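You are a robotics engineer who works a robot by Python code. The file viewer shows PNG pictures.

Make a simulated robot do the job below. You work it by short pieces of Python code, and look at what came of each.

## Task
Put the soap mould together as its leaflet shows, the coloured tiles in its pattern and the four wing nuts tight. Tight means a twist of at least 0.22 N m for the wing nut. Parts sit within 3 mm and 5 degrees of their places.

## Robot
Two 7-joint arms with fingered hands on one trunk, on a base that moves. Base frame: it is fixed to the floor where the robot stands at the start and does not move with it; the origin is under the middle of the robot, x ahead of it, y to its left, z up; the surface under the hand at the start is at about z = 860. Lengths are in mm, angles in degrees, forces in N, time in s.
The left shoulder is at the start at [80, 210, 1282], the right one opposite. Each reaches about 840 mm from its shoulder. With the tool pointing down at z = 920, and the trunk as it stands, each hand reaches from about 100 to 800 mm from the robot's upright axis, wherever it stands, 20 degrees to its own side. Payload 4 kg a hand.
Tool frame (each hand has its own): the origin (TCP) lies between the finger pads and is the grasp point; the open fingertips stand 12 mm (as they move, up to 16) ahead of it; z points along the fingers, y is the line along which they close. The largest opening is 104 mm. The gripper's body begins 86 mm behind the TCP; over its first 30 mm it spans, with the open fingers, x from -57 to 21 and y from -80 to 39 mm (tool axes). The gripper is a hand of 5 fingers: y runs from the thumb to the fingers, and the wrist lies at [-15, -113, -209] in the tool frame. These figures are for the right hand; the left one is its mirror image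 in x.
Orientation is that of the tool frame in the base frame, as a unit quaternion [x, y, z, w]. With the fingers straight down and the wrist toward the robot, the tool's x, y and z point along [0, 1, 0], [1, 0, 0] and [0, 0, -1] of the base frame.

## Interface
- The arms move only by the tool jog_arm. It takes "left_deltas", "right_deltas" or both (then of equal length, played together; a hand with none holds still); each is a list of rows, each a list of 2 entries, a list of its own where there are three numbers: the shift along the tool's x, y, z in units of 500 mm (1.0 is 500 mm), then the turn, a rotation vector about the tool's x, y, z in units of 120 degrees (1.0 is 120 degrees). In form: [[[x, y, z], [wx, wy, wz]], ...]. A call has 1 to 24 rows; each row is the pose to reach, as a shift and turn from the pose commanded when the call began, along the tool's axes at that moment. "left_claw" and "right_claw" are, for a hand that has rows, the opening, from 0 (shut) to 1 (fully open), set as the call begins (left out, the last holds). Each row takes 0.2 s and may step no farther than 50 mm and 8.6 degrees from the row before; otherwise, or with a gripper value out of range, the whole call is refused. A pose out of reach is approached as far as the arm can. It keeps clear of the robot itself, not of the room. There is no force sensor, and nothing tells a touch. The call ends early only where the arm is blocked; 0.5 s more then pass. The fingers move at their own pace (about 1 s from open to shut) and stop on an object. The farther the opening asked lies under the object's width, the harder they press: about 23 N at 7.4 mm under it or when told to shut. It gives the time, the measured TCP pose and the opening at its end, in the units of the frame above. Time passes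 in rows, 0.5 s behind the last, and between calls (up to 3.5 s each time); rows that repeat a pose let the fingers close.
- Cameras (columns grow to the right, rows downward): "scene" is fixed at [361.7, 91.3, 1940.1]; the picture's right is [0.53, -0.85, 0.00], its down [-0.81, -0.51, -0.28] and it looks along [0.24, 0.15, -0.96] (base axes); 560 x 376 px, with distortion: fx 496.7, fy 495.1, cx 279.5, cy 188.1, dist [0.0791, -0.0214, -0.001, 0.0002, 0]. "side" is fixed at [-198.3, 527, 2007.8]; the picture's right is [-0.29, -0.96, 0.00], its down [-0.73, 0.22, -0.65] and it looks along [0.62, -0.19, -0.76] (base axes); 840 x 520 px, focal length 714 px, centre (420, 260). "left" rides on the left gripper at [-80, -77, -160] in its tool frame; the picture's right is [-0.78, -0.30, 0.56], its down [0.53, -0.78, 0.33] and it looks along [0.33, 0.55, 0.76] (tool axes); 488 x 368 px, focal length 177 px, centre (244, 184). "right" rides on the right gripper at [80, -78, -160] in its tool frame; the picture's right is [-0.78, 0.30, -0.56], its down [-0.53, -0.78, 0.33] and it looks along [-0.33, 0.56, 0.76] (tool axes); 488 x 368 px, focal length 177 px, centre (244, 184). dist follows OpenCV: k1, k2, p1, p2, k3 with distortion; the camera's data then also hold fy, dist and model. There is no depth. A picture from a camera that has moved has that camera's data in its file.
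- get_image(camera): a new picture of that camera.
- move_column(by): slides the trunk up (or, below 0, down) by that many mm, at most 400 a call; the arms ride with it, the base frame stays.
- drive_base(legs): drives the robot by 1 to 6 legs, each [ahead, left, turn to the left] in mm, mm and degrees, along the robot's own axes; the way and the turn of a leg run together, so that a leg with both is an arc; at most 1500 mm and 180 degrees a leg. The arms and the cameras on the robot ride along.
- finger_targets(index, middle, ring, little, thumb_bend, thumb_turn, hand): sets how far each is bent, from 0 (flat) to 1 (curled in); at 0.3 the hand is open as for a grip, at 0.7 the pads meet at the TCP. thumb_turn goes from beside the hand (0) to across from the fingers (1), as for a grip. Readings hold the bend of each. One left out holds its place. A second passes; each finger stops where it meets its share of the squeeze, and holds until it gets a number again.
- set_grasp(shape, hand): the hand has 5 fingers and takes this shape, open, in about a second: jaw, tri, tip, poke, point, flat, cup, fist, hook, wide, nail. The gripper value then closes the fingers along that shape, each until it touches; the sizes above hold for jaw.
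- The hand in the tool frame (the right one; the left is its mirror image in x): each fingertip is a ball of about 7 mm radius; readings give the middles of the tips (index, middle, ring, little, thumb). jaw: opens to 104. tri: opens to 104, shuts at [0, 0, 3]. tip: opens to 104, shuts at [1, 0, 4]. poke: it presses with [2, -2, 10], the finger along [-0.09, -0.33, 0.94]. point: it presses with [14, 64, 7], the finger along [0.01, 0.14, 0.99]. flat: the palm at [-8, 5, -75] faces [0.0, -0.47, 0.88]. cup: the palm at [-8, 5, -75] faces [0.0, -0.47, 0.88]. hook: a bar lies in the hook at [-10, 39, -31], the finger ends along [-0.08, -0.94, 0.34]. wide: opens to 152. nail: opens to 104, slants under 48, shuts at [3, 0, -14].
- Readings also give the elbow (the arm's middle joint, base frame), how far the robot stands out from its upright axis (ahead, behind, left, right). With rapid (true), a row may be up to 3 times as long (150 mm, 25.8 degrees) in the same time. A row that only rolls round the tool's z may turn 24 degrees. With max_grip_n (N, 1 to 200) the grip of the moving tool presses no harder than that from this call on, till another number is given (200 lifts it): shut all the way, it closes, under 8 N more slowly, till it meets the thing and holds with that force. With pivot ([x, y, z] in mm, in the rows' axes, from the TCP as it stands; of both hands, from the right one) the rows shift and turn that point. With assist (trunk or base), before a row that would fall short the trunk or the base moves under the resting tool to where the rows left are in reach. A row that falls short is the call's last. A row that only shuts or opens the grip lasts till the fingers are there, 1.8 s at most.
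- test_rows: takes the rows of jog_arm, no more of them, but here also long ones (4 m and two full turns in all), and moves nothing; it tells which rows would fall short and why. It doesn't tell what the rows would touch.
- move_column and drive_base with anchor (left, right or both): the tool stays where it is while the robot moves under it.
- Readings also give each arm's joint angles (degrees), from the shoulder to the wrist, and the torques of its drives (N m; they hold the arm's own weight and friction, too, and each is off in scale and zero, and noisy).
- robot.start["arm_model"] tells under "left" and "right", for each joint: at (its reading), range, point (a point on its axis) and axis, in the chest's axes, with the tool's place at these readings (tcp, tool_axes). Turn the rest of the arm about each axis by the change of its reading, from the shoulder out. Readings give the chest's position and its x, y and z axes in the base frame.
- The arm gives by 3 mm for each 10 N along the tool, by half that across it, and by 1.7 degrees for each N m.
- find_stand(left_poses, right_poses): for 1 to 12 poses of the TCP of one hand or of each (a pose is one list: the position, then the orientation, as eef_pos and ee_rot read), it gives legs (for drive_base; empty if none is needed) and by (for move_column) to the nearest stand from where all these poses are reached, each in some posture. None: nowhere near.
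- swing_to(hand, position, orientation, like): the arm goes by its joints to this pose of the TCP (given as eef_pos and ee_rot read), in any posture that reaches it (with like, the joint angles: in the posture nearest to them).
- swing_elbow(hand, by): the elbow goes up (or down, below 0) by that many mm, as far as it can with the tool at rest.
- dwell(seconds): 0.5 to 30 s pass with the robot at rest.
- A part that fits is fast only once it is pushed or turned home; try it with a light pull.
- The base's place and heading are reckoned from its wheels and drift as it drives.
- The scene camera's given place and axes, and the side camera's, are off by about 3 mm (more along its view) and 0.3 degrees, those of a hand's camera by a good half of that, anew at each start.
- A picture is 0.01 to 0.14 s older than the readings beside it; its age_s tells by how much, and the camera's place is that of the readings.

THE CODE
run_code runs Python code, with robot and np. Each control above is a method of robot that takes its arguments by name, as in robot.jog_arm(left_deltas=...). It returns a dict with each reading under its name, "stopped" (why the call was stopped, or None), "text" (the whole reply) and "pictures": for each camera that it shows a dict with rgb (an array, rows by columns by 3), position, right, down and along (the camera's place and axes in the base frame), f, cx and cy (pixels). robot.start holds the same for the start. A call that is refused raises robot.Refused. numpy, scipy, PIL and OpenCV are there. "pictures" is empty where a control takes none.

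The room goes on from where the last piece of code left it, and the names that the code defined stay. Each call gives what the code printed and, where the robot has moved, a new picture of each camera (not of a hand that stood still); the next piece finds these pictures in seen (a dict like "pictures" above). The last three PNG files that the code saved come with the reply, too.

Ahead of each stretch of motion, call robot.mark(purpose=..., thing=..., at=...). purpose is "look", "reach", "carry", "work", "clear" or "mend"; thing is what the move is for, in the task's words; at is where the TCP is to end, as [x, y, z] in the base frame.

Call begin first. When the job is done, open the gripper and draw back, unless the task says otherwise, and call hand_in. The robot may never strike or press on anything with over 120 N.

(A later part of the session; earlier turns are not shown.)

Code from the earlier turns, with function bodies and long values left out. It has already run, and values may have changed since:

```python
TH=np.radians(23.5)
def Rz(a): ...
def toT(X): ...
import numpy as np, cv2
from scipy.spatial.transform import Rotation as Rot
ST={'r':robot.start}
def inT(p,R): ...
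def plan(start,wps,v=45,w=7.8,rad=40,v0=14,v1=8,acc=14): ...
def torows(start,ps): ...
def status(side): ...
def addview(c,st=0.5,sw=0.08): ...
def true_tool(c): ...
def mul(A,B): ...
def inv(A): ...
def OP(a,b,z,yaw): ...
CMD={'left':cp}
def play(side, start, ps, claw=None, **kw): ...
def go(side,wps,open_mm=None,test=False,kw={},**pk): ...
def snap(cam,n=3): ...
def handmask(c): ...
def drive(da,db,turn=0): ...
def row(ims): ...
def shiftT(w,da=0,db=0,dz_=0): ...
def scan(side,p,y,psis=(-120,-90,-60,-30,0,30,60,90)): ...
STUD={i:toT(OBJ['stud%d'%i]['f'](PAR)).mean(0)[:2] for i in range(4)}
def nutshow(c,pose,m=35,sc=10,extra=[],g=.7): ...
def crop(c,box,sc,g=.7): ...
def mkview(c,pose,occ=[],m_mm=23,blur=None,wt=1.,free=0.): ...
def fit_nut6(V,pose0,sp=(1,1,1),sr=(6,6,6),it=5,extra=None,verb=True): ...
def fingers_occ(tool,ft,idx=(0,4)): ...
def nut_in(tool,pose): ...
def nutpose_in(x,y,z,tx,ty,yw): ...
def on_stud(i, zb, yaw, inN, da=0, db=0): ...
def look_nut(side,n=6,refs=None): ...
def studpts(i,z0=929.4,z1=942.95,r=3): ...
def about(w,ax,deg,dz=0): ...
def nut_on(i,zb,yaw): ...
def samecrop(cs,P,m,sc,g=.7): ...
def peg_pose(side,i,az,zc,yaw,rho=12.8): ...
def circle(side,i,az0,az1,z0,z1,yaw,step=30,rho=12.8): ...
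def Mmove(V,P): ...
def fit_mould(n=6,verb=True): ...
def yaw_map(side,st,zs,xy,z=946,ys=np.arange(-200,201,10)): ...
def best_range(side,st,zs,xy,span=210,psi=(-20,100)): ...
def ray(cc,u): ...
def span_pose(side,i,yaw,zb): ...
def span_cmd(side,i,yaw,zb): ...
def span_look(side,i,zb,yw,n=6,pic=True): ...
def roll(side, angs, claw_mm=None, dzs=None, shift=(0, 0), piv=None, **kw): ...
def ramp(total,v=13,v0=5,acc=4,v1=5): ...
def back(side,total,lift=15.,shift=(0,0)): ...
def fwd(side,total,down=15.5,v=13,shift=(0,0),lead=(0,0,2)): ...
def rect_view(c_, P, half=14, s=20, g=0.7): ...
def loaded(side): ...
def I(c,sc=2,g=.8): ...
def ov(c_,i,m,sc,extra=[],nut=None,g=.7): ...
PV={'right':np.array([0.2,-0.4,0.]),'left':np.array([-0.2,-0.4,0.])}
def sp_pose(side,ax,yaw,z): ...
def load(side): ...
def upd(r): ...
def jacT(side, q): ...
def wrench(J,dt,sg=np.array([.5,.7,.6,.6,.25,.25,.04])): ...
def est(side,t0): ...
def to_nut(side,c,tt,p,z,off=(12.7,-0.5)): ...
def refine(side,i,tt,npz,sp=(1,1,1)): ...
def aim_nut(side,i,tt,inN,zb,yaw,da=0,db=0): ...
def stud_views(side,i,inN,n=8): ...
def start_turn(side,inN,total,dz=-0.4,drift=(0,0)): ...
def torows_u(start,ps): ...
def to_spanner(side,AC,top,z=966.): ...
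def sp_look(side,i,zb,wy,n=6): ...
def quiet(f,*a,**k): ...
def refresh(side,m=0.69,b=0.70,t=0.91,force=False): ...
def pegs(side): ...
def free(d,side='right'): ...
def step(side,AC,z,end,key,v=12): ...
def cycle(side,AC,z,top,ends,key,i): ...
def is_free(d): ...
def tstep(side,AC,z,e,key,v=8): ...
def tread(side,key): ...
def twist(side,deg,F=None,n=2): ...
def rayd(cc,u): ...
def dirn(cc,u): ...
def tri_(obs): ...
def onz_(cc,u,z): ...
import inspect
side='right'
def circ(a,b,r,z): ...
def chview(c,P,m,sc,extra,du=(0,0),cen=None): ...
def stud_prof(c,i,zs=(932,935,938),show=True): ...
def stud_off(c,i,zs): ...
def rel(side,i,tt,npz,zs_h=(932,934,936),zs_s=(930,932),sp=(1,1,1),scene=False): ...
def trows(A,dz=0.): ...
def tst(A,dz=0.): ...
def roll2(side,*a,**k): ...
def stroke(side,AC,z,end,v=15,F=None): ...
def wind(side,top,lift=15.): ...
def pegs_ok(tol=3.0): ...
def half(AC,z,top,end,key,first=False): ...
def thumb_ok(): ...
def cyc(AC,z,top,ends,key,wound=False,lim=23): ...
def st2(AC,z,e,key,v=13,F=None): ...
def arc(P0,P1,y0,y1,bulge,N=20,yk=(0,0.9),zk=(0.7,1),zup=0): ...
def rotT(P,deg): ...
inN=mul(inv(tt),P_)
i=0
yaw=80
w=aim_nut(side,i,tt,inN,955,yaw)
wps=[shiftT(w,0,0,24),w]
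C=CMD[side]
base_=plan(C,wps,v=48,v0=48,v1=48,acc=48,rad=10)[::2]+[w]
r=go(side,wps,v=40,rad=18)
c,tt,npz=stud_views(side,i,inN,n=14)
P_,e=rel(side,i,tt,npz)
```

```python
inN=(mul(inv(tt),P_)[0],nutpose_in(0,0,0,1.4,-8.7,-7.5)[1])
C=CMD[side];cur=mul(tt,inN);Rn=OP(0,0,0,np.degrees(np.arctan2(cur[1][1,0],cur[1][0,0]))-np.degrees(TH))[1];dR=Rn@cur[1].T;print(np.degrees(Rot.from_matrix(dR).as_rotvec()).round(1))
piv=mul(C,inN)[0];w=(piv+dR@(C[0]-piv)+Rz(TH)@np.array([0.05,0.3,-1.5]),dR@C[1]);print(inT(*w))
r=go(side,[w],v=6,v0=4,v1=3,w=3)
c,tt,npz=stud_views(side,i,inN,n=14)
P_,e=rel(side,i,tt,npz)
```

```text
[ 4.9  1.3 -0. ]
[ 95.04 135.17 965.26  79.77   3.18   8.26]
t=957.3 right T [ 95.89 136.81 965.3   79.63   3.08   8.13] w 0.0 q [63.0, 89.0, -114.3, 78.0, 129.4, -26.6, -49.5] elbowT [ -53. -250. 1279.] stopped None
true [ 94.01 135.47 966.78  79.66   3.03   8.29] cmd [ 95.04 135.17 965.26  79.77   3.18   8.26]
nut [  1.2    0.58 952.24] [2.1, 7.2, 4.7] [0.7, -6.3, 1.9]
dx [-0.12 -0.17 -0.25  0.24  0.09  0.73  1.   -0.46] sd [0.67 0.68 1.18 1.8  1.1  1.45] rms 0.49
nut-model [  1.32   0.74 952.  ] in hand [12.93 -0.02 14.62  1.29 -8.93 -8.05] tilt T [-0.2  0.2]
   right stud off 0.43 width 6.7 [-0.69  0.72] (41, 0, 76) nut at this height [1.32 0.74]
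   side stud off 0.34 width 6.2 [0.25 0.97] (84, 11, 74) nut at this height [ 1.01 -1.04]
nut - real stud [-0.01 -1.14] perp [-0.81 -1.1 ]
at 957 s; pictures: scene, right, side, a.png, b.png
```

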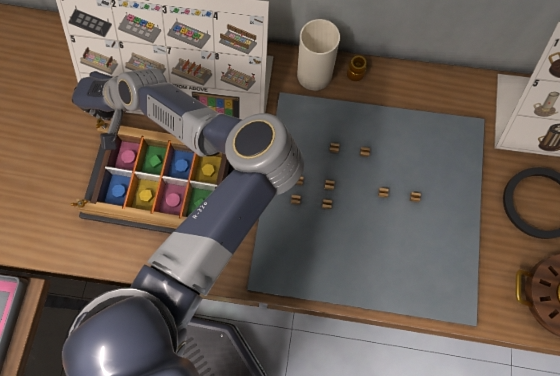

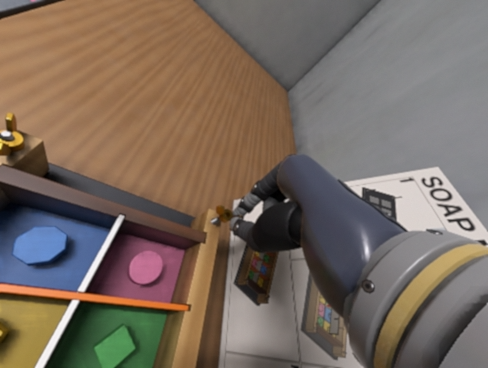

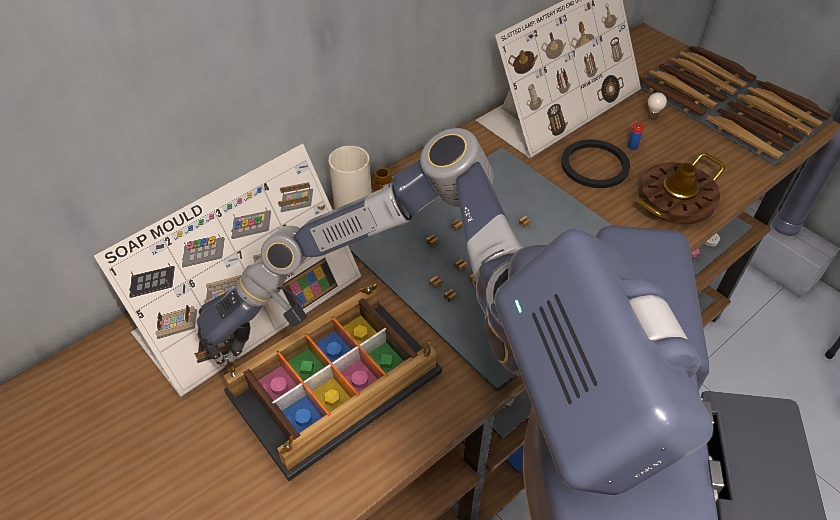

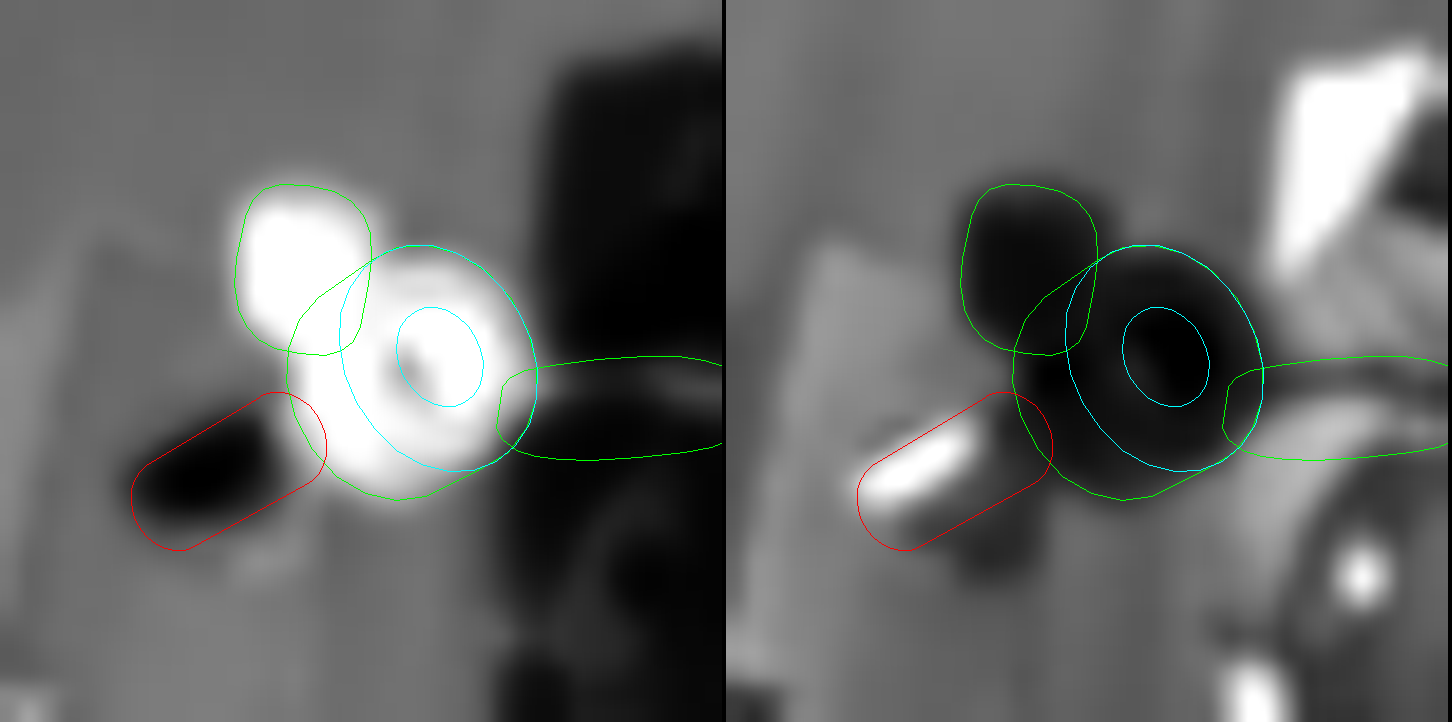

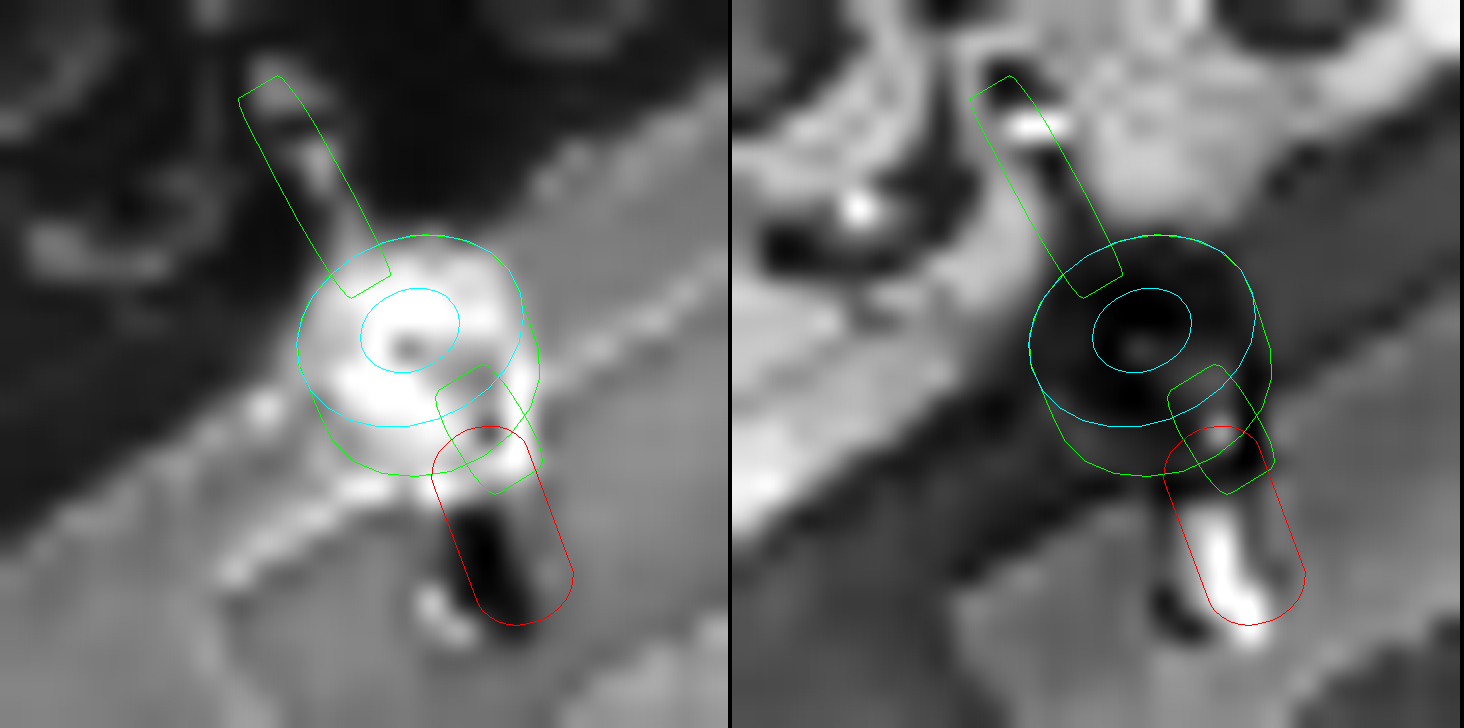

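```python
inN=mul(inv(tt),P_);C=CMD[side]
ps=[shiftT(C,-0.1,1.05,-3),shiftT(C,-0.1,1.05,-6.5),shiftT(C,-0.1,1.05,-9.5),shiftT(C,-0.1,1.05,-12.2)]
tau0=np.array(ST['r']['right_joint torques'])
robot.mark(purpose="carry",thing="wing nut",at=[float(x) for x in ps[-1][0]])
r=play(side,C,ps);status(side);print(wrench(jacT(side,r['right_joint angles']),np.array(r['right_joint torques'])-tau0)[0],r['right_joint torques'],tau0)
c,tt,npz=stud_views(side,i,inN)
```

```text
t=958.4 right T [ 94.73 135.14 953.8   79.63   3.08   8.13] w 0.0 q [62.7, 87.2, -114.6, 77.2, 128.5, -26.0, -50.1] elbowT [ -53. -250. 1271.] stopped None
[-0.3  -0.15  1.06  0.04] [-0.25, 10.23, 3.77, -0.43, 0.33, 0.75, -0.08] [-0.44 10.47  4.17 -0.38  0.45  0.73 -0.09]
true [ 93.02 136.45 954.59  79.68   2.99   8.27] cmd [ 94.94 136.22 953.06  79.77   3.18   8.26]
nut [  0.32   1.71 939.82] [2.1, 7.2, 4.7] [0.7, -6.3, 1.9]
at 958 s; pictures: scene, right, side, a.png, b.png
```

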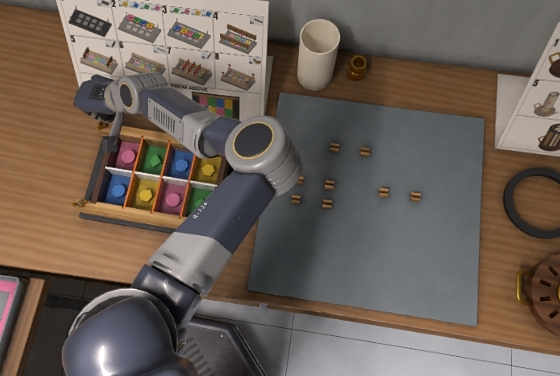

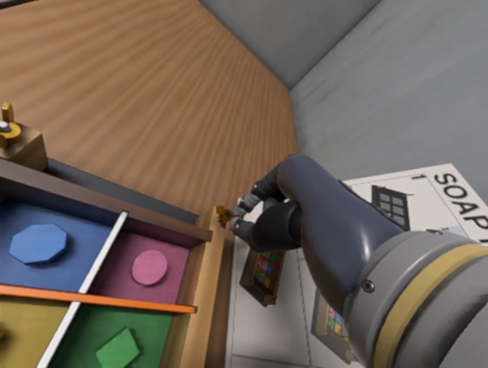

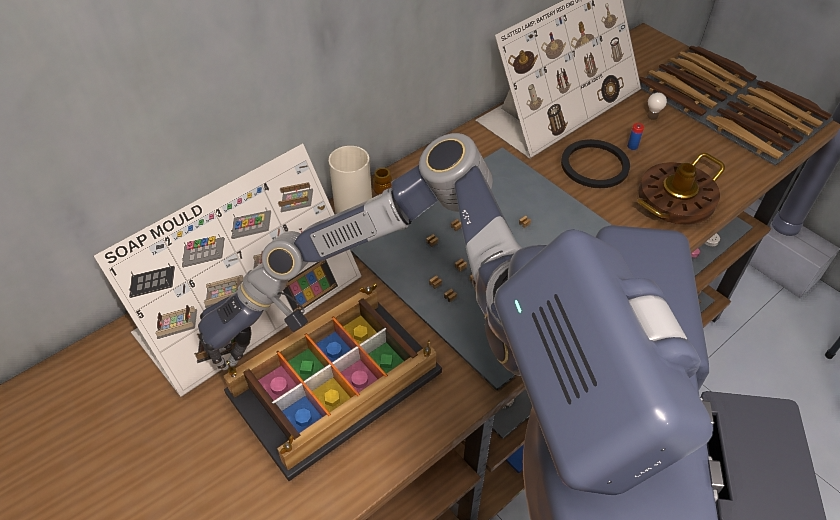

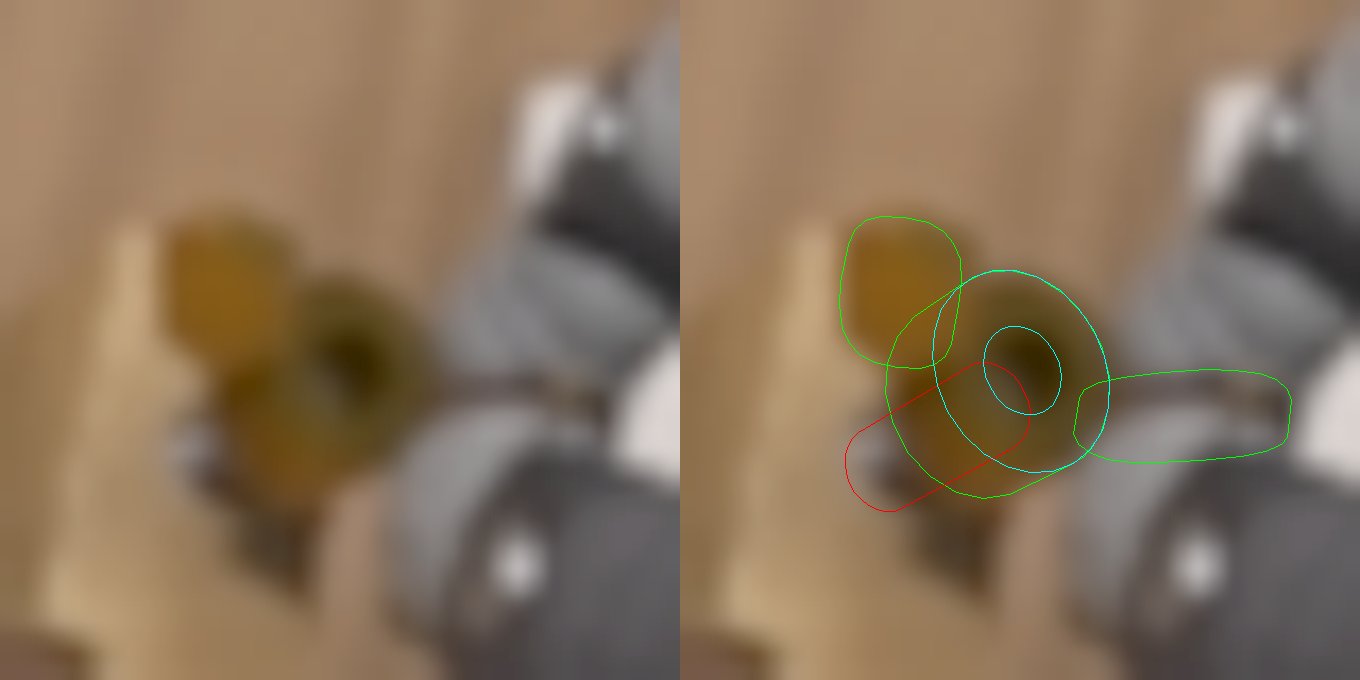

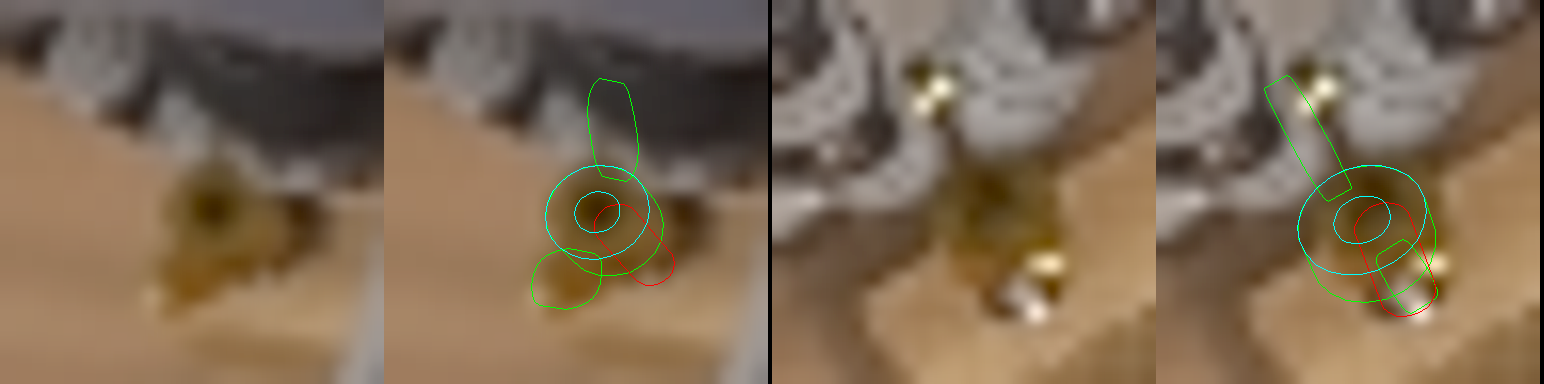

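```python
def inhand(c,tt):
    npz=mul(tt,inN);occ=fingers_occ(tt,ST['r'][side+'_fingertips'])+[studpts(i,r=3.4)]
    return nut_in(tt,fit_nut6([mkview(c,npz,occ)],npz,sp=(1,1,1),verb=False))
print(inhand(c,tt));cB=c
C=CMD[side];r=play(side,C,[shiftT(C,0,0,-1),shiftT(C,0,0,-2)]);status(side);print(wrench(jacT(side,r['right_joint angles']),np.array(r['right_joint torques'])-tau0)[0],r['right_joint torques'])
c,tt,npz=stud_views(side,i,inN);print(inhand(c,tt))
row([crop(k,(208,196,248,232),16,.7) for k in (cB,c)]).save('c.png')
```

```text
[12.69  0.05 14.55  0.6  -7.43 -6.52]
t=959.0 right T [ 93.64 135.39 951.    79.63   3.05   8.03] w 0.0 q [62.7, 86.9, -114.8, 77.1, 128.2, -25.8, -50.1] elbowT [ -52. -251. 1270.] stopped None
[0.12 0.37 1.2  0.04] [-0.71, 10.2, 3.85, -0.35, 0.41, 0.69, -0.06]
true [ 92.62 136.57 952.29  79.67   3.04   8.23] cmd [ 94.94 136.22 951.06  79.77   3.18   8.26]
nut [ -0.06   1.83 937.5 ] [2.1, 7.2, 4.7] [0.7, -6.3, 1.9]
[12.54 -0.17 14.37  0.72 -6.68 -5.72]
at 959 s; pictures: scene, side, a.png, b.png, c.png
```

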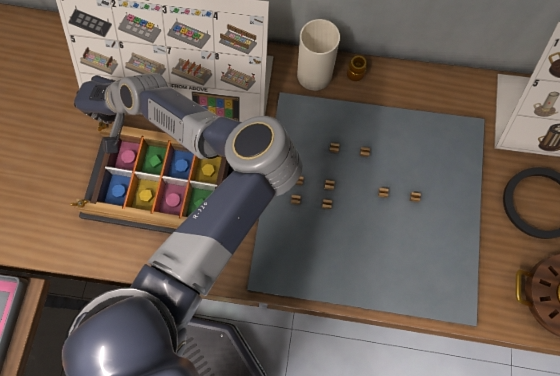

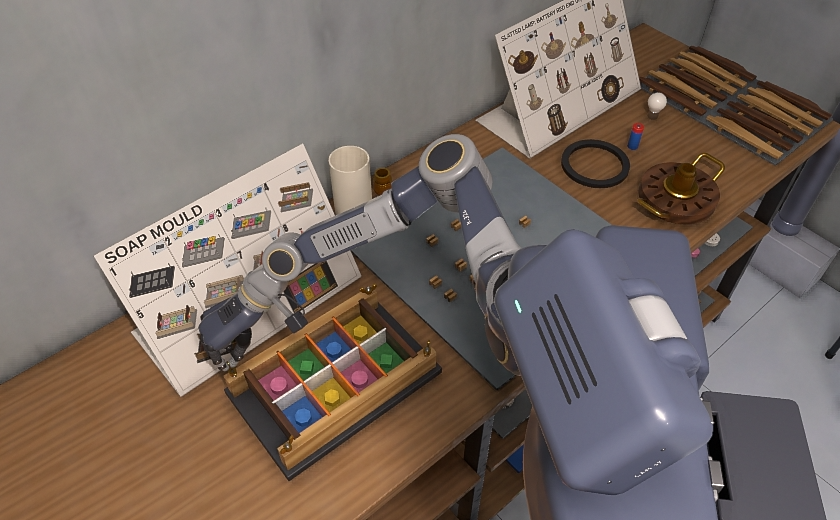

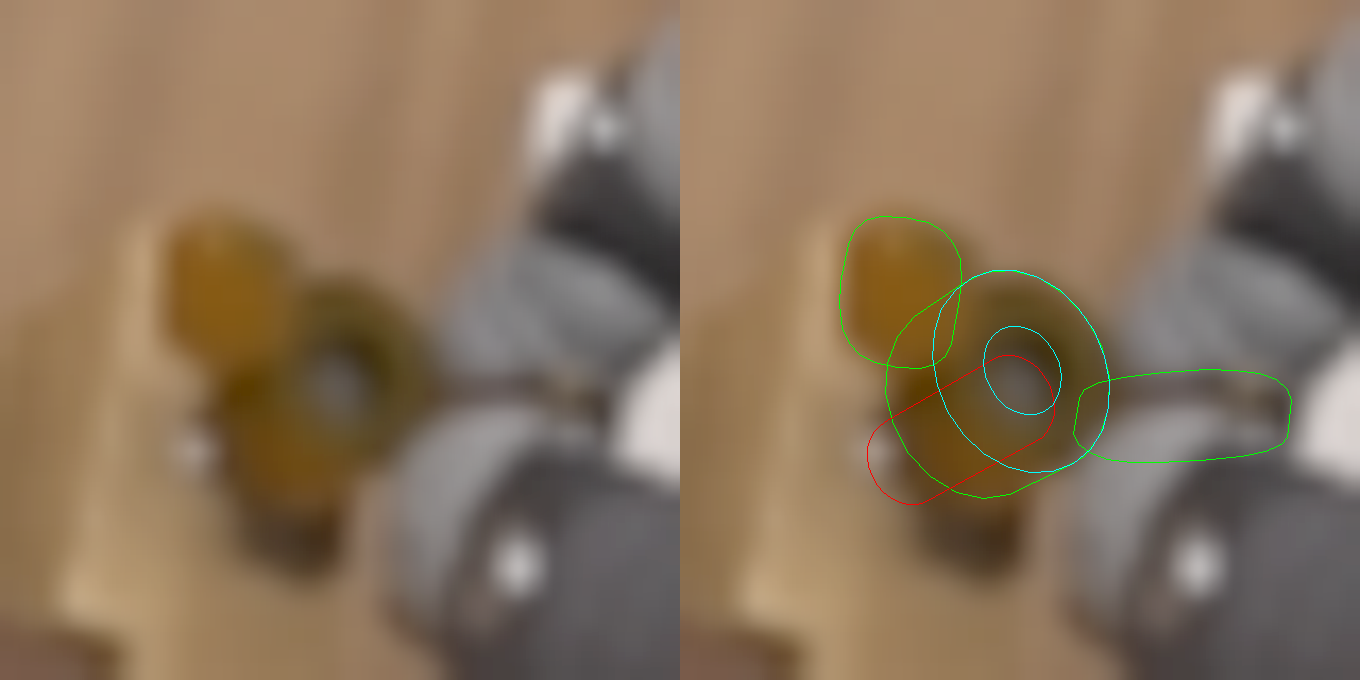

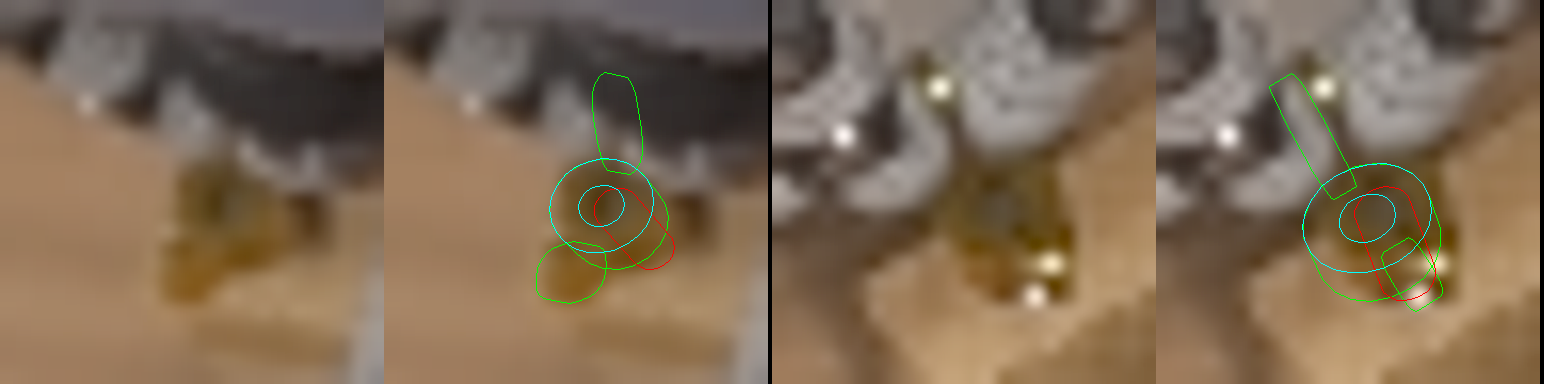

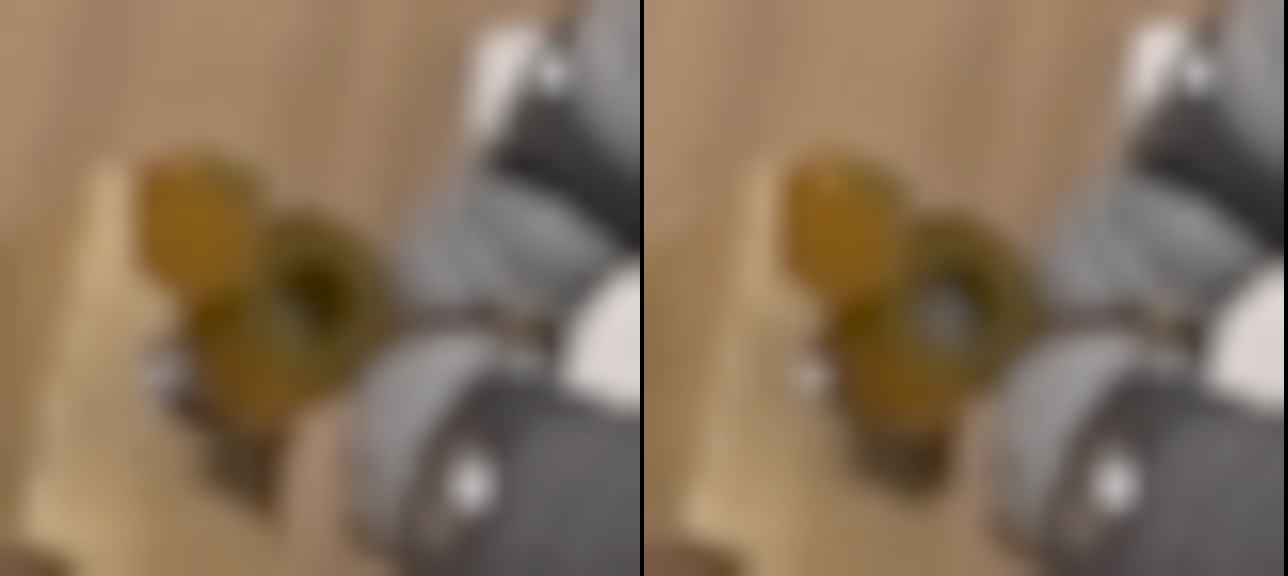

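```python
C=CMD[side];tau0=np.array(ST['r']['right_joint torques'])
r=play(side,C,[shiftT(C,0,0,-2),shiftT(C,0,0,-3.8),shiftT(C,0,0,-5.0)]);status(side);print(wrench(jacT(side,r['right_joint angles']),np.array(r['right_joint torques'])-tau0)[0],r['right_joint torques'])
c,tt,npz=stud_views(side,i,inN);print(inhand(c,tt),toT(mul(CMD[side],inN)[0]))
```

```text
t=959.9 right T [ 93.82 137.06 947.4   79.64   3.19   8.1 ] w 0.0 q [62.6, 86.1, -114.8, 76.6, 128.0, -25.7, -50.5] elbowT [ -50. -249. 1266.] stopped None
[0.67 0.49 0.67 0.04] [-1.05, 9.86, 3.63, 0.34, 0.4, 0.7, 0.0]
true [ 93.   136.39 948.07  79.69   3.06   8.25] cmd [ 94.94 136.22 946.06  79.77   3.18   8.26]
nut [  0.32   1.65 933.28] [1.6, 6.2, 4.2] [1.6, -7.5, 3.8]
[12.39  0.09 14.65  1.47 -6.67 -3.73] [ 83.03 140.66 931.25]
at 960 s; pictures: scene, right, side, a.png, b.png
```

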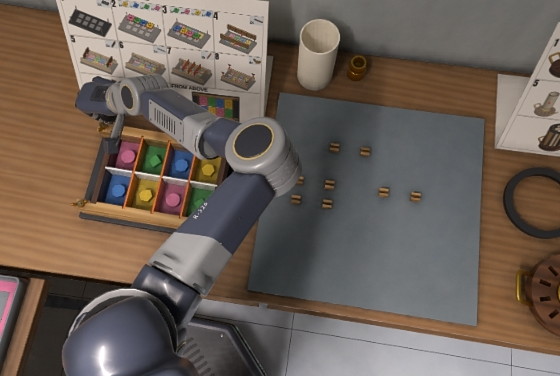

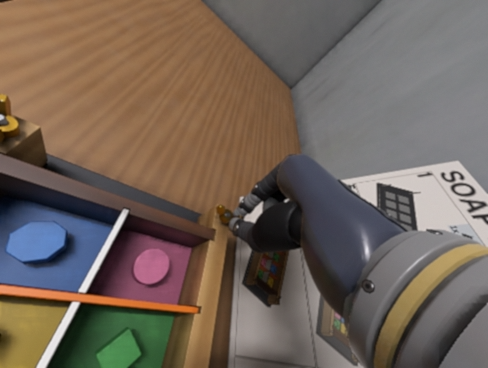

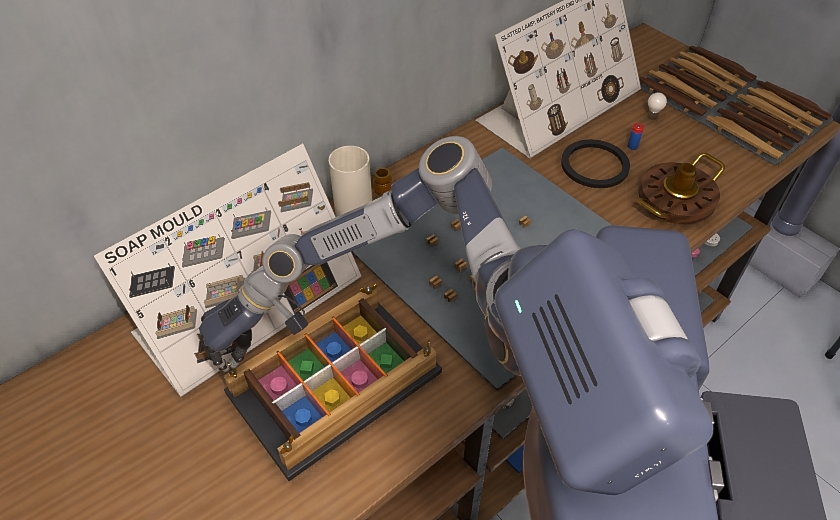

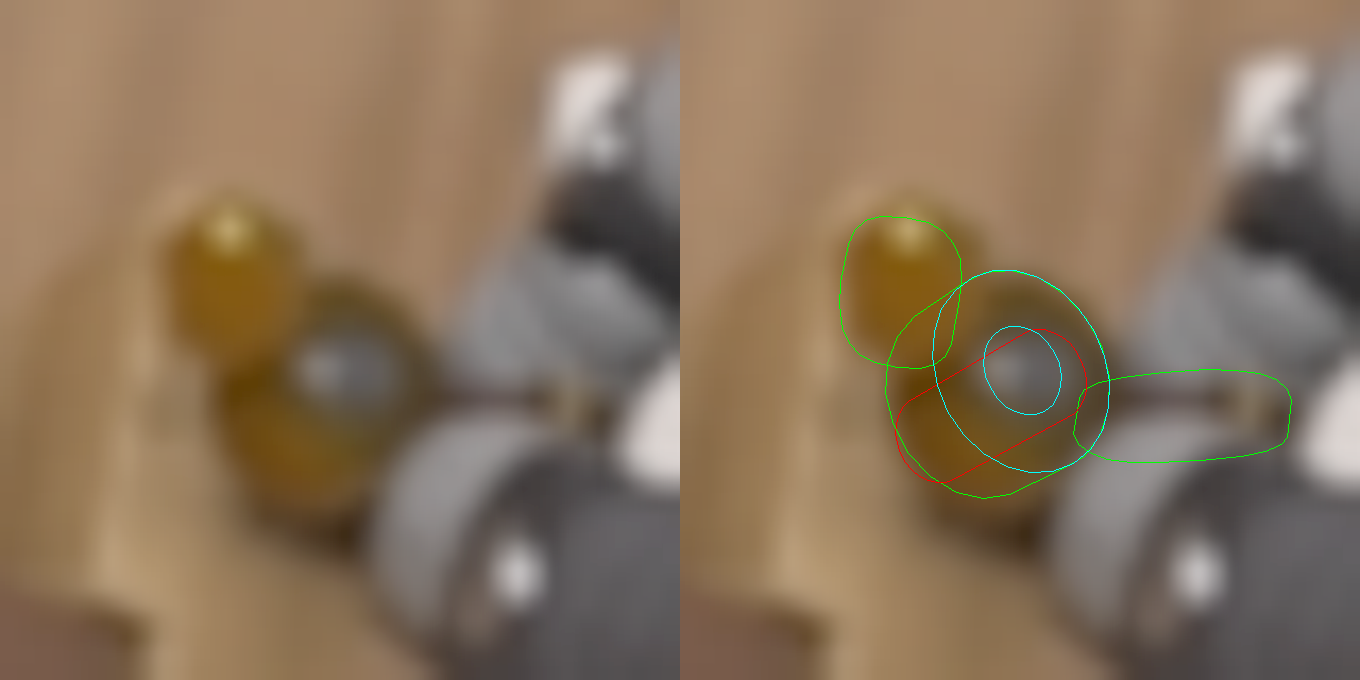

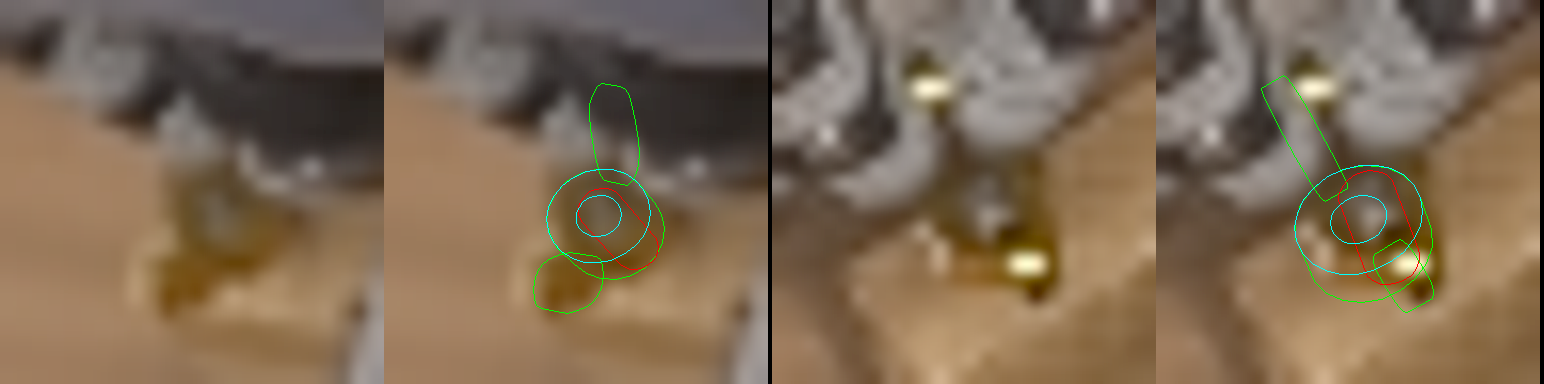

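```python
inN=nutpose_in(13.3,-0.9,12.3,1.5,-7.5,-4.5);C=CMD[side];print(toT(mul(C,inN)[0]),toT(mul(tt,inN)[0]),STUD[0])
ps=start_turn(side,inN,125,dz=-1.1);t=robot.test_rows(right_deltas=torows(C,ps))['text'];print(len(ps),t[:100])
if t.startswith('every'):
    robot.mark(purpose="work",thing="wing nut on the far left stud",at=[float(x) for x in ps[-1][0]])
    r=play(side,C,ps);status(side);print(r['right_joint torques'],r['right_fingertips'][0],r['right_fingertips'][4])
    c,tt,npz=stud_views(side,i,inN);AC0=toT(mul(CMD[side],inN)[0])[:2];print(AC0,inT(*CMD[side]),inhand(c,tt))
```

```text
[ 82.39 139.54 933.39] [ 80.43 139.72 935.43] [ 80.75 139.18]
17 every row is in reach
right fingertips at the last pose, as now bent (base frame): [[530.0, 631.0, 9
t=966.5 right T [ 72.03 130.83 946.6  -45.57   5.29  -7.28] w 0.0 q [-5.3, 39.4, -4.1, 66.7, -45.3, -107.2, 82.3] elbowT [-211.    1. 1038.] stopped None
[-2.26, 10.27, -2.27, 4.59, -0.17, 0.22, -0.03] [1.3, 6.7, 5.4] [-0.2, -6.5, 2.2]
true [ 71.33 132.24 946.78 -45.74   4.99  -7.5 ] cmd [ 72.47 131.16 944.96 -45.23   4.95  -7.34]
nut [  0.59   1.32 934.12] [1.3, 6.7, 5.4] [-0.2, -6.5, 2.2]
[ 82.39 139.54] [ 72.47 131.16 944.96 -45.23   4.95  -7.34] [14.09 -0.16 11.75  6.99 -4.13 -3.63]
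at 966 s; pictures: scene, right, side, a.png, b.png
```

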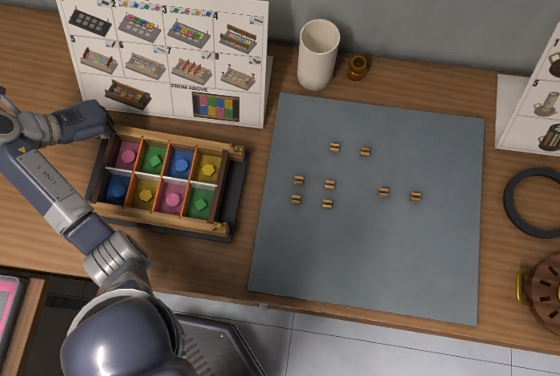

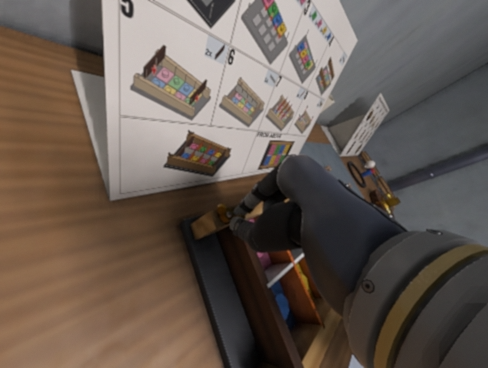

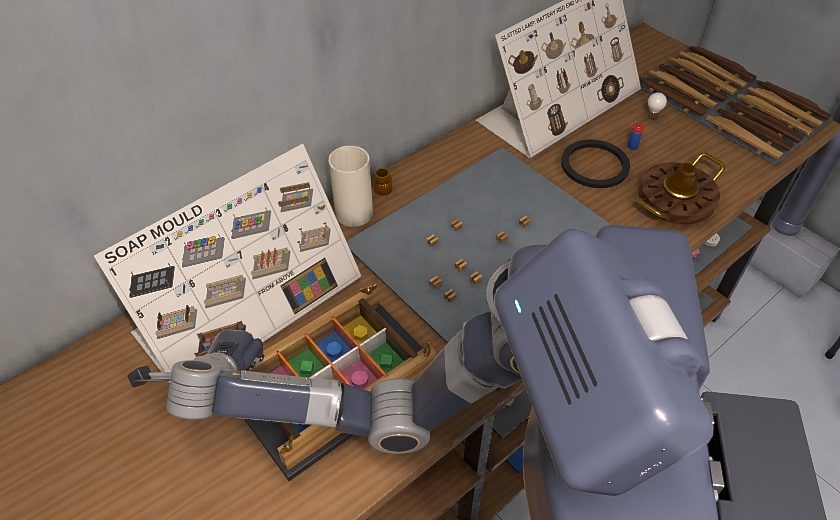

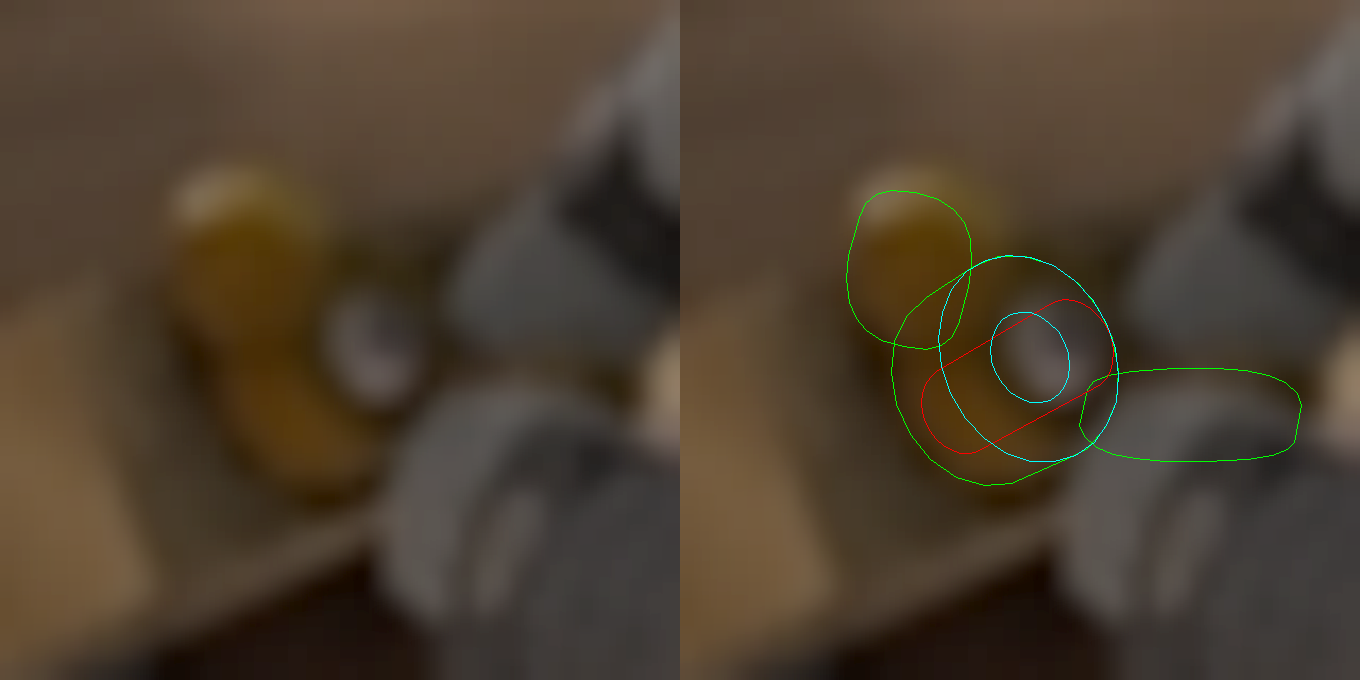

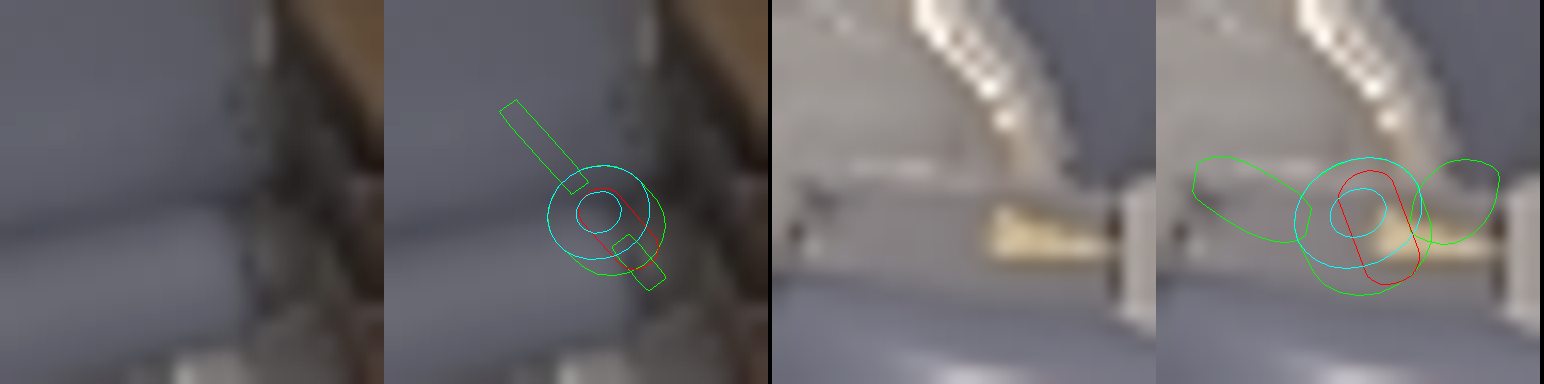

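```python
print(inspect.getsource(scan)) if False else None
PV['right']=np.array([0,-0.1,0.]);AC0=np.array([82.2,139.0])
q=inT(*CMD[side]);w=sp_pose(side,AC0,q[3],965.)
robot.mark(purpose="clear",thing="wing nut",at=[float(x) for x in w[0]])
C=CMD[side];ps=[C,C]+plan(C,[shiftT(C,0,0,12),w],v=9,v0=6,v1=5,w=4,rad=5)
t=robot.test_rows(right_deltas=torows(C,ps))['text'];print(t[:80])
r=play(side,C,ps,18/104,max_grip_n=200);status(side)
c1,tt1=look_nut(side);nutshow(c1,nut_on(i,935.4,49),m=22,sc=15,extra=[studpts(i)],g=.6).save('b.png')
for v in (20,16,12): 
    A=-ramp(160-q[3],v=v,v0=10,acc=8,v1=8);print(v,len(A),tst(A)[:300])
for y in (-45,-30,0,45,90,135,160):
    print(y);scan(side,[81,139,946],y)
```

```text
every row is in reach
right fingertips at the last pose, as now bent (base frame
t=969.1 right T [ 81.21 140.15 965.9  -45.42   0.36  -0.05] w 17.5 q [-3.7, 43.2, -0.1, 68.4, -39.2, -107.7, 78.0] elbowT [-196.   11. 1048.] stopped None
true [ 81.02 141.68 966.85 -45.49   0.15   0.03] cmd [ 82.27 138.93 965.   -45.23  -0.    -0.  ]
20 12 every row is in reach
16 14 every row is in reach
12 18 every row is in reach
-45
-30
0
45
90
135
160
at 969 s; pictures: scene, right, side, b.png
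```

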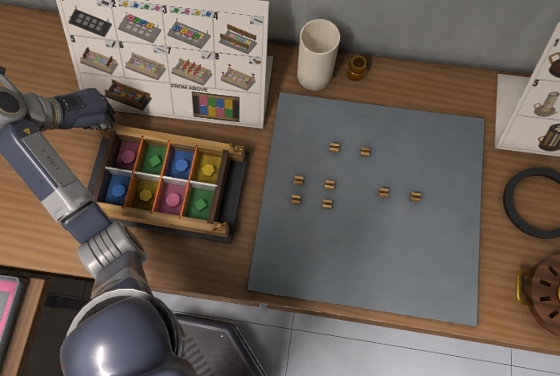

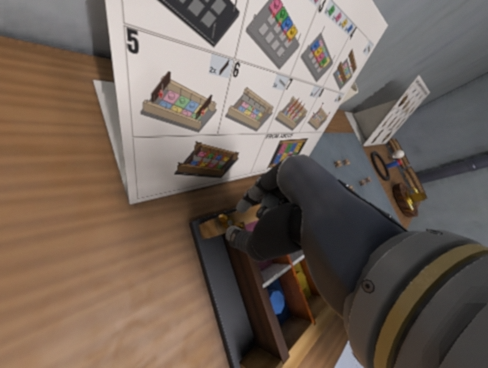

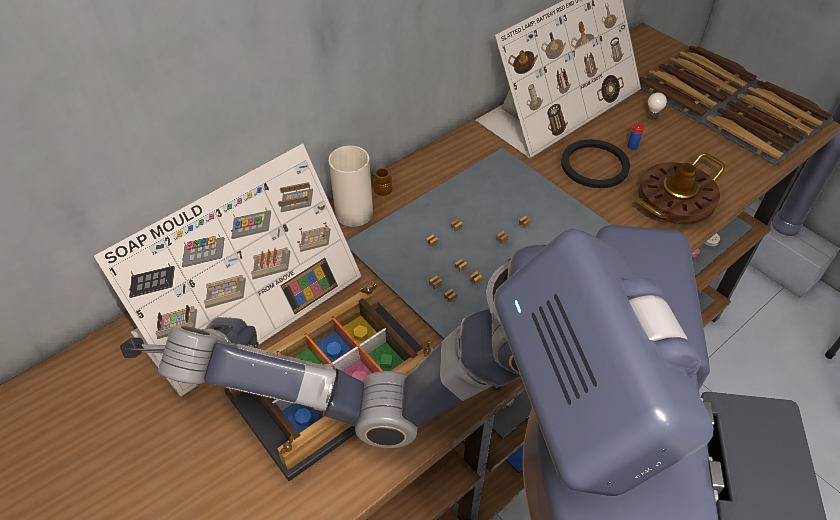

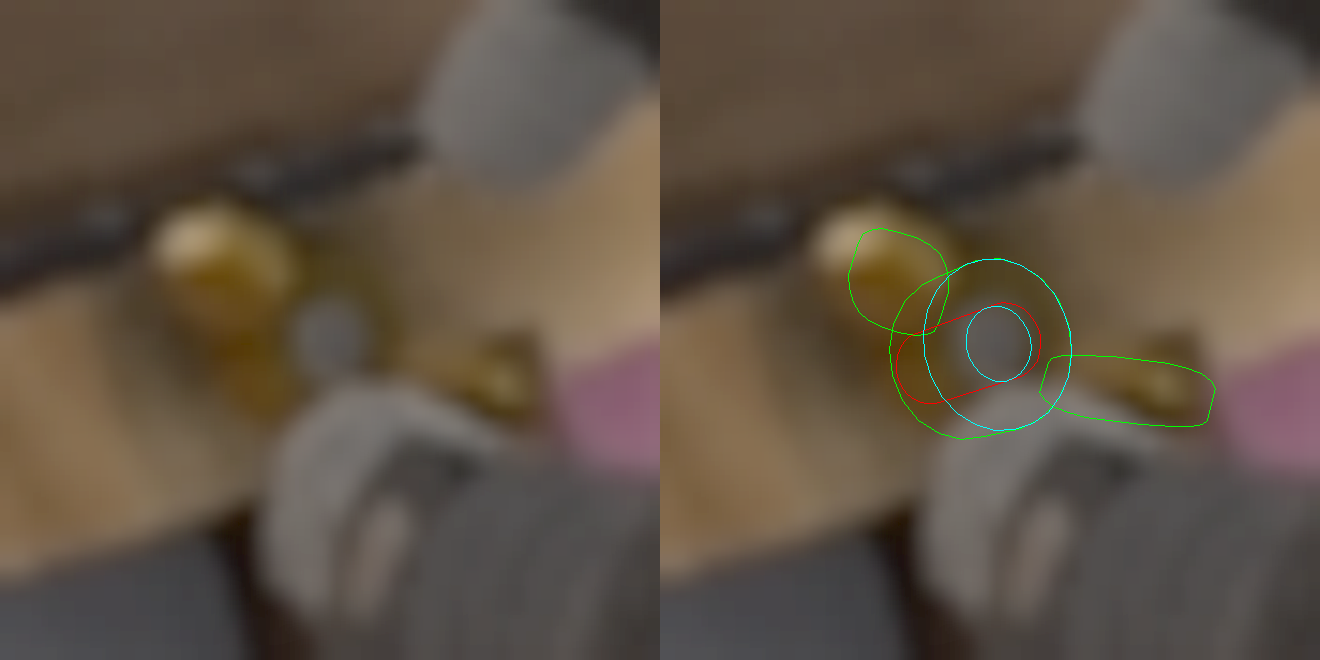

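```python
AC0=np.array([82.3,138.6]);top=158
robot.mark(purpose="reach",thing="wing nut on the far left stud",at=[float(x) for x in sp_pose(side,AC0,top,948)[0]])
r=upd(robot.set_grasp(shape='tri',hand=side))
A=-ramp(top-inT(*CMD[side])[3],v=20,v0=10,acc=8,v1=8);r=roll2(side,A,np.zeros(len(A)),np.zeros((len(A),2)),PV[side],claw_mm=4);print(r[side+'_fingertips'],r[side+'_bend'])
r=upd(robot.finger_targets(index=0.5,middle=0.70,thumb_bend=0.712,thumb_turn=0.925,hand=side));print(r[side+'_fingertips'],r[side+'_bend'])
c,tt=sp_look(side,i,935.4,47)
row([ov(snap(k,12),i,16,14,nut=nut_on(i,935.4,47)) for k in('side','scene')]).save('b.png')
```

```text
t=973.0 right T [ 81.95 141.35 967.   157.96  -0.15   0.06] w 55.8 q [21.3, 69.7, -16.5, 21.2, 45.3, -113.3, -124.7] elbowT [ -70.  -37. 1157.] stopped None
  cmd [ 82.11 139.04 965.   158.    -0.    -0.  ] tau [-0.46, 13.05, -0.56, 4.79, 0.7, -0.5, -0.02] tips [7.5, 55.5, 4.1] [-0.4, -33.2, 2.9]
[[7.5, 55.5, 4.1], [-9.5, 17.2, 3.8], [-25.0, -7.2, -54.8], [-36.6, -8.4, -62.0], [-0.4, -33.2, 2.9]] [0.32, 0.63, 0.95, 0.96, 0.5, 1.0]
[[6.3, 44.3, 6.2], [-11.7, 7.1, 4.2], [-25.0, -7.2, -54.8], [-36.6, -8.4, -62.0], [10.2, -8.3, 4.2]] [0.4, 0.7, 0.95, 0.96, 0.72, 0.96]
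true [ 82.71 140.42 967.83 157.82  -0.21   0.18] cmd [ 82.11 139.04 965.   158.    -0.    -0.  ]
   pegs [-11.7   7.1   4.2] [10.2 -8.3  4.2] mid-stud [  2.8   1.7 963.6] r 13.4
at 974 s; pictures: scene, right, side, a.png, b.png
```

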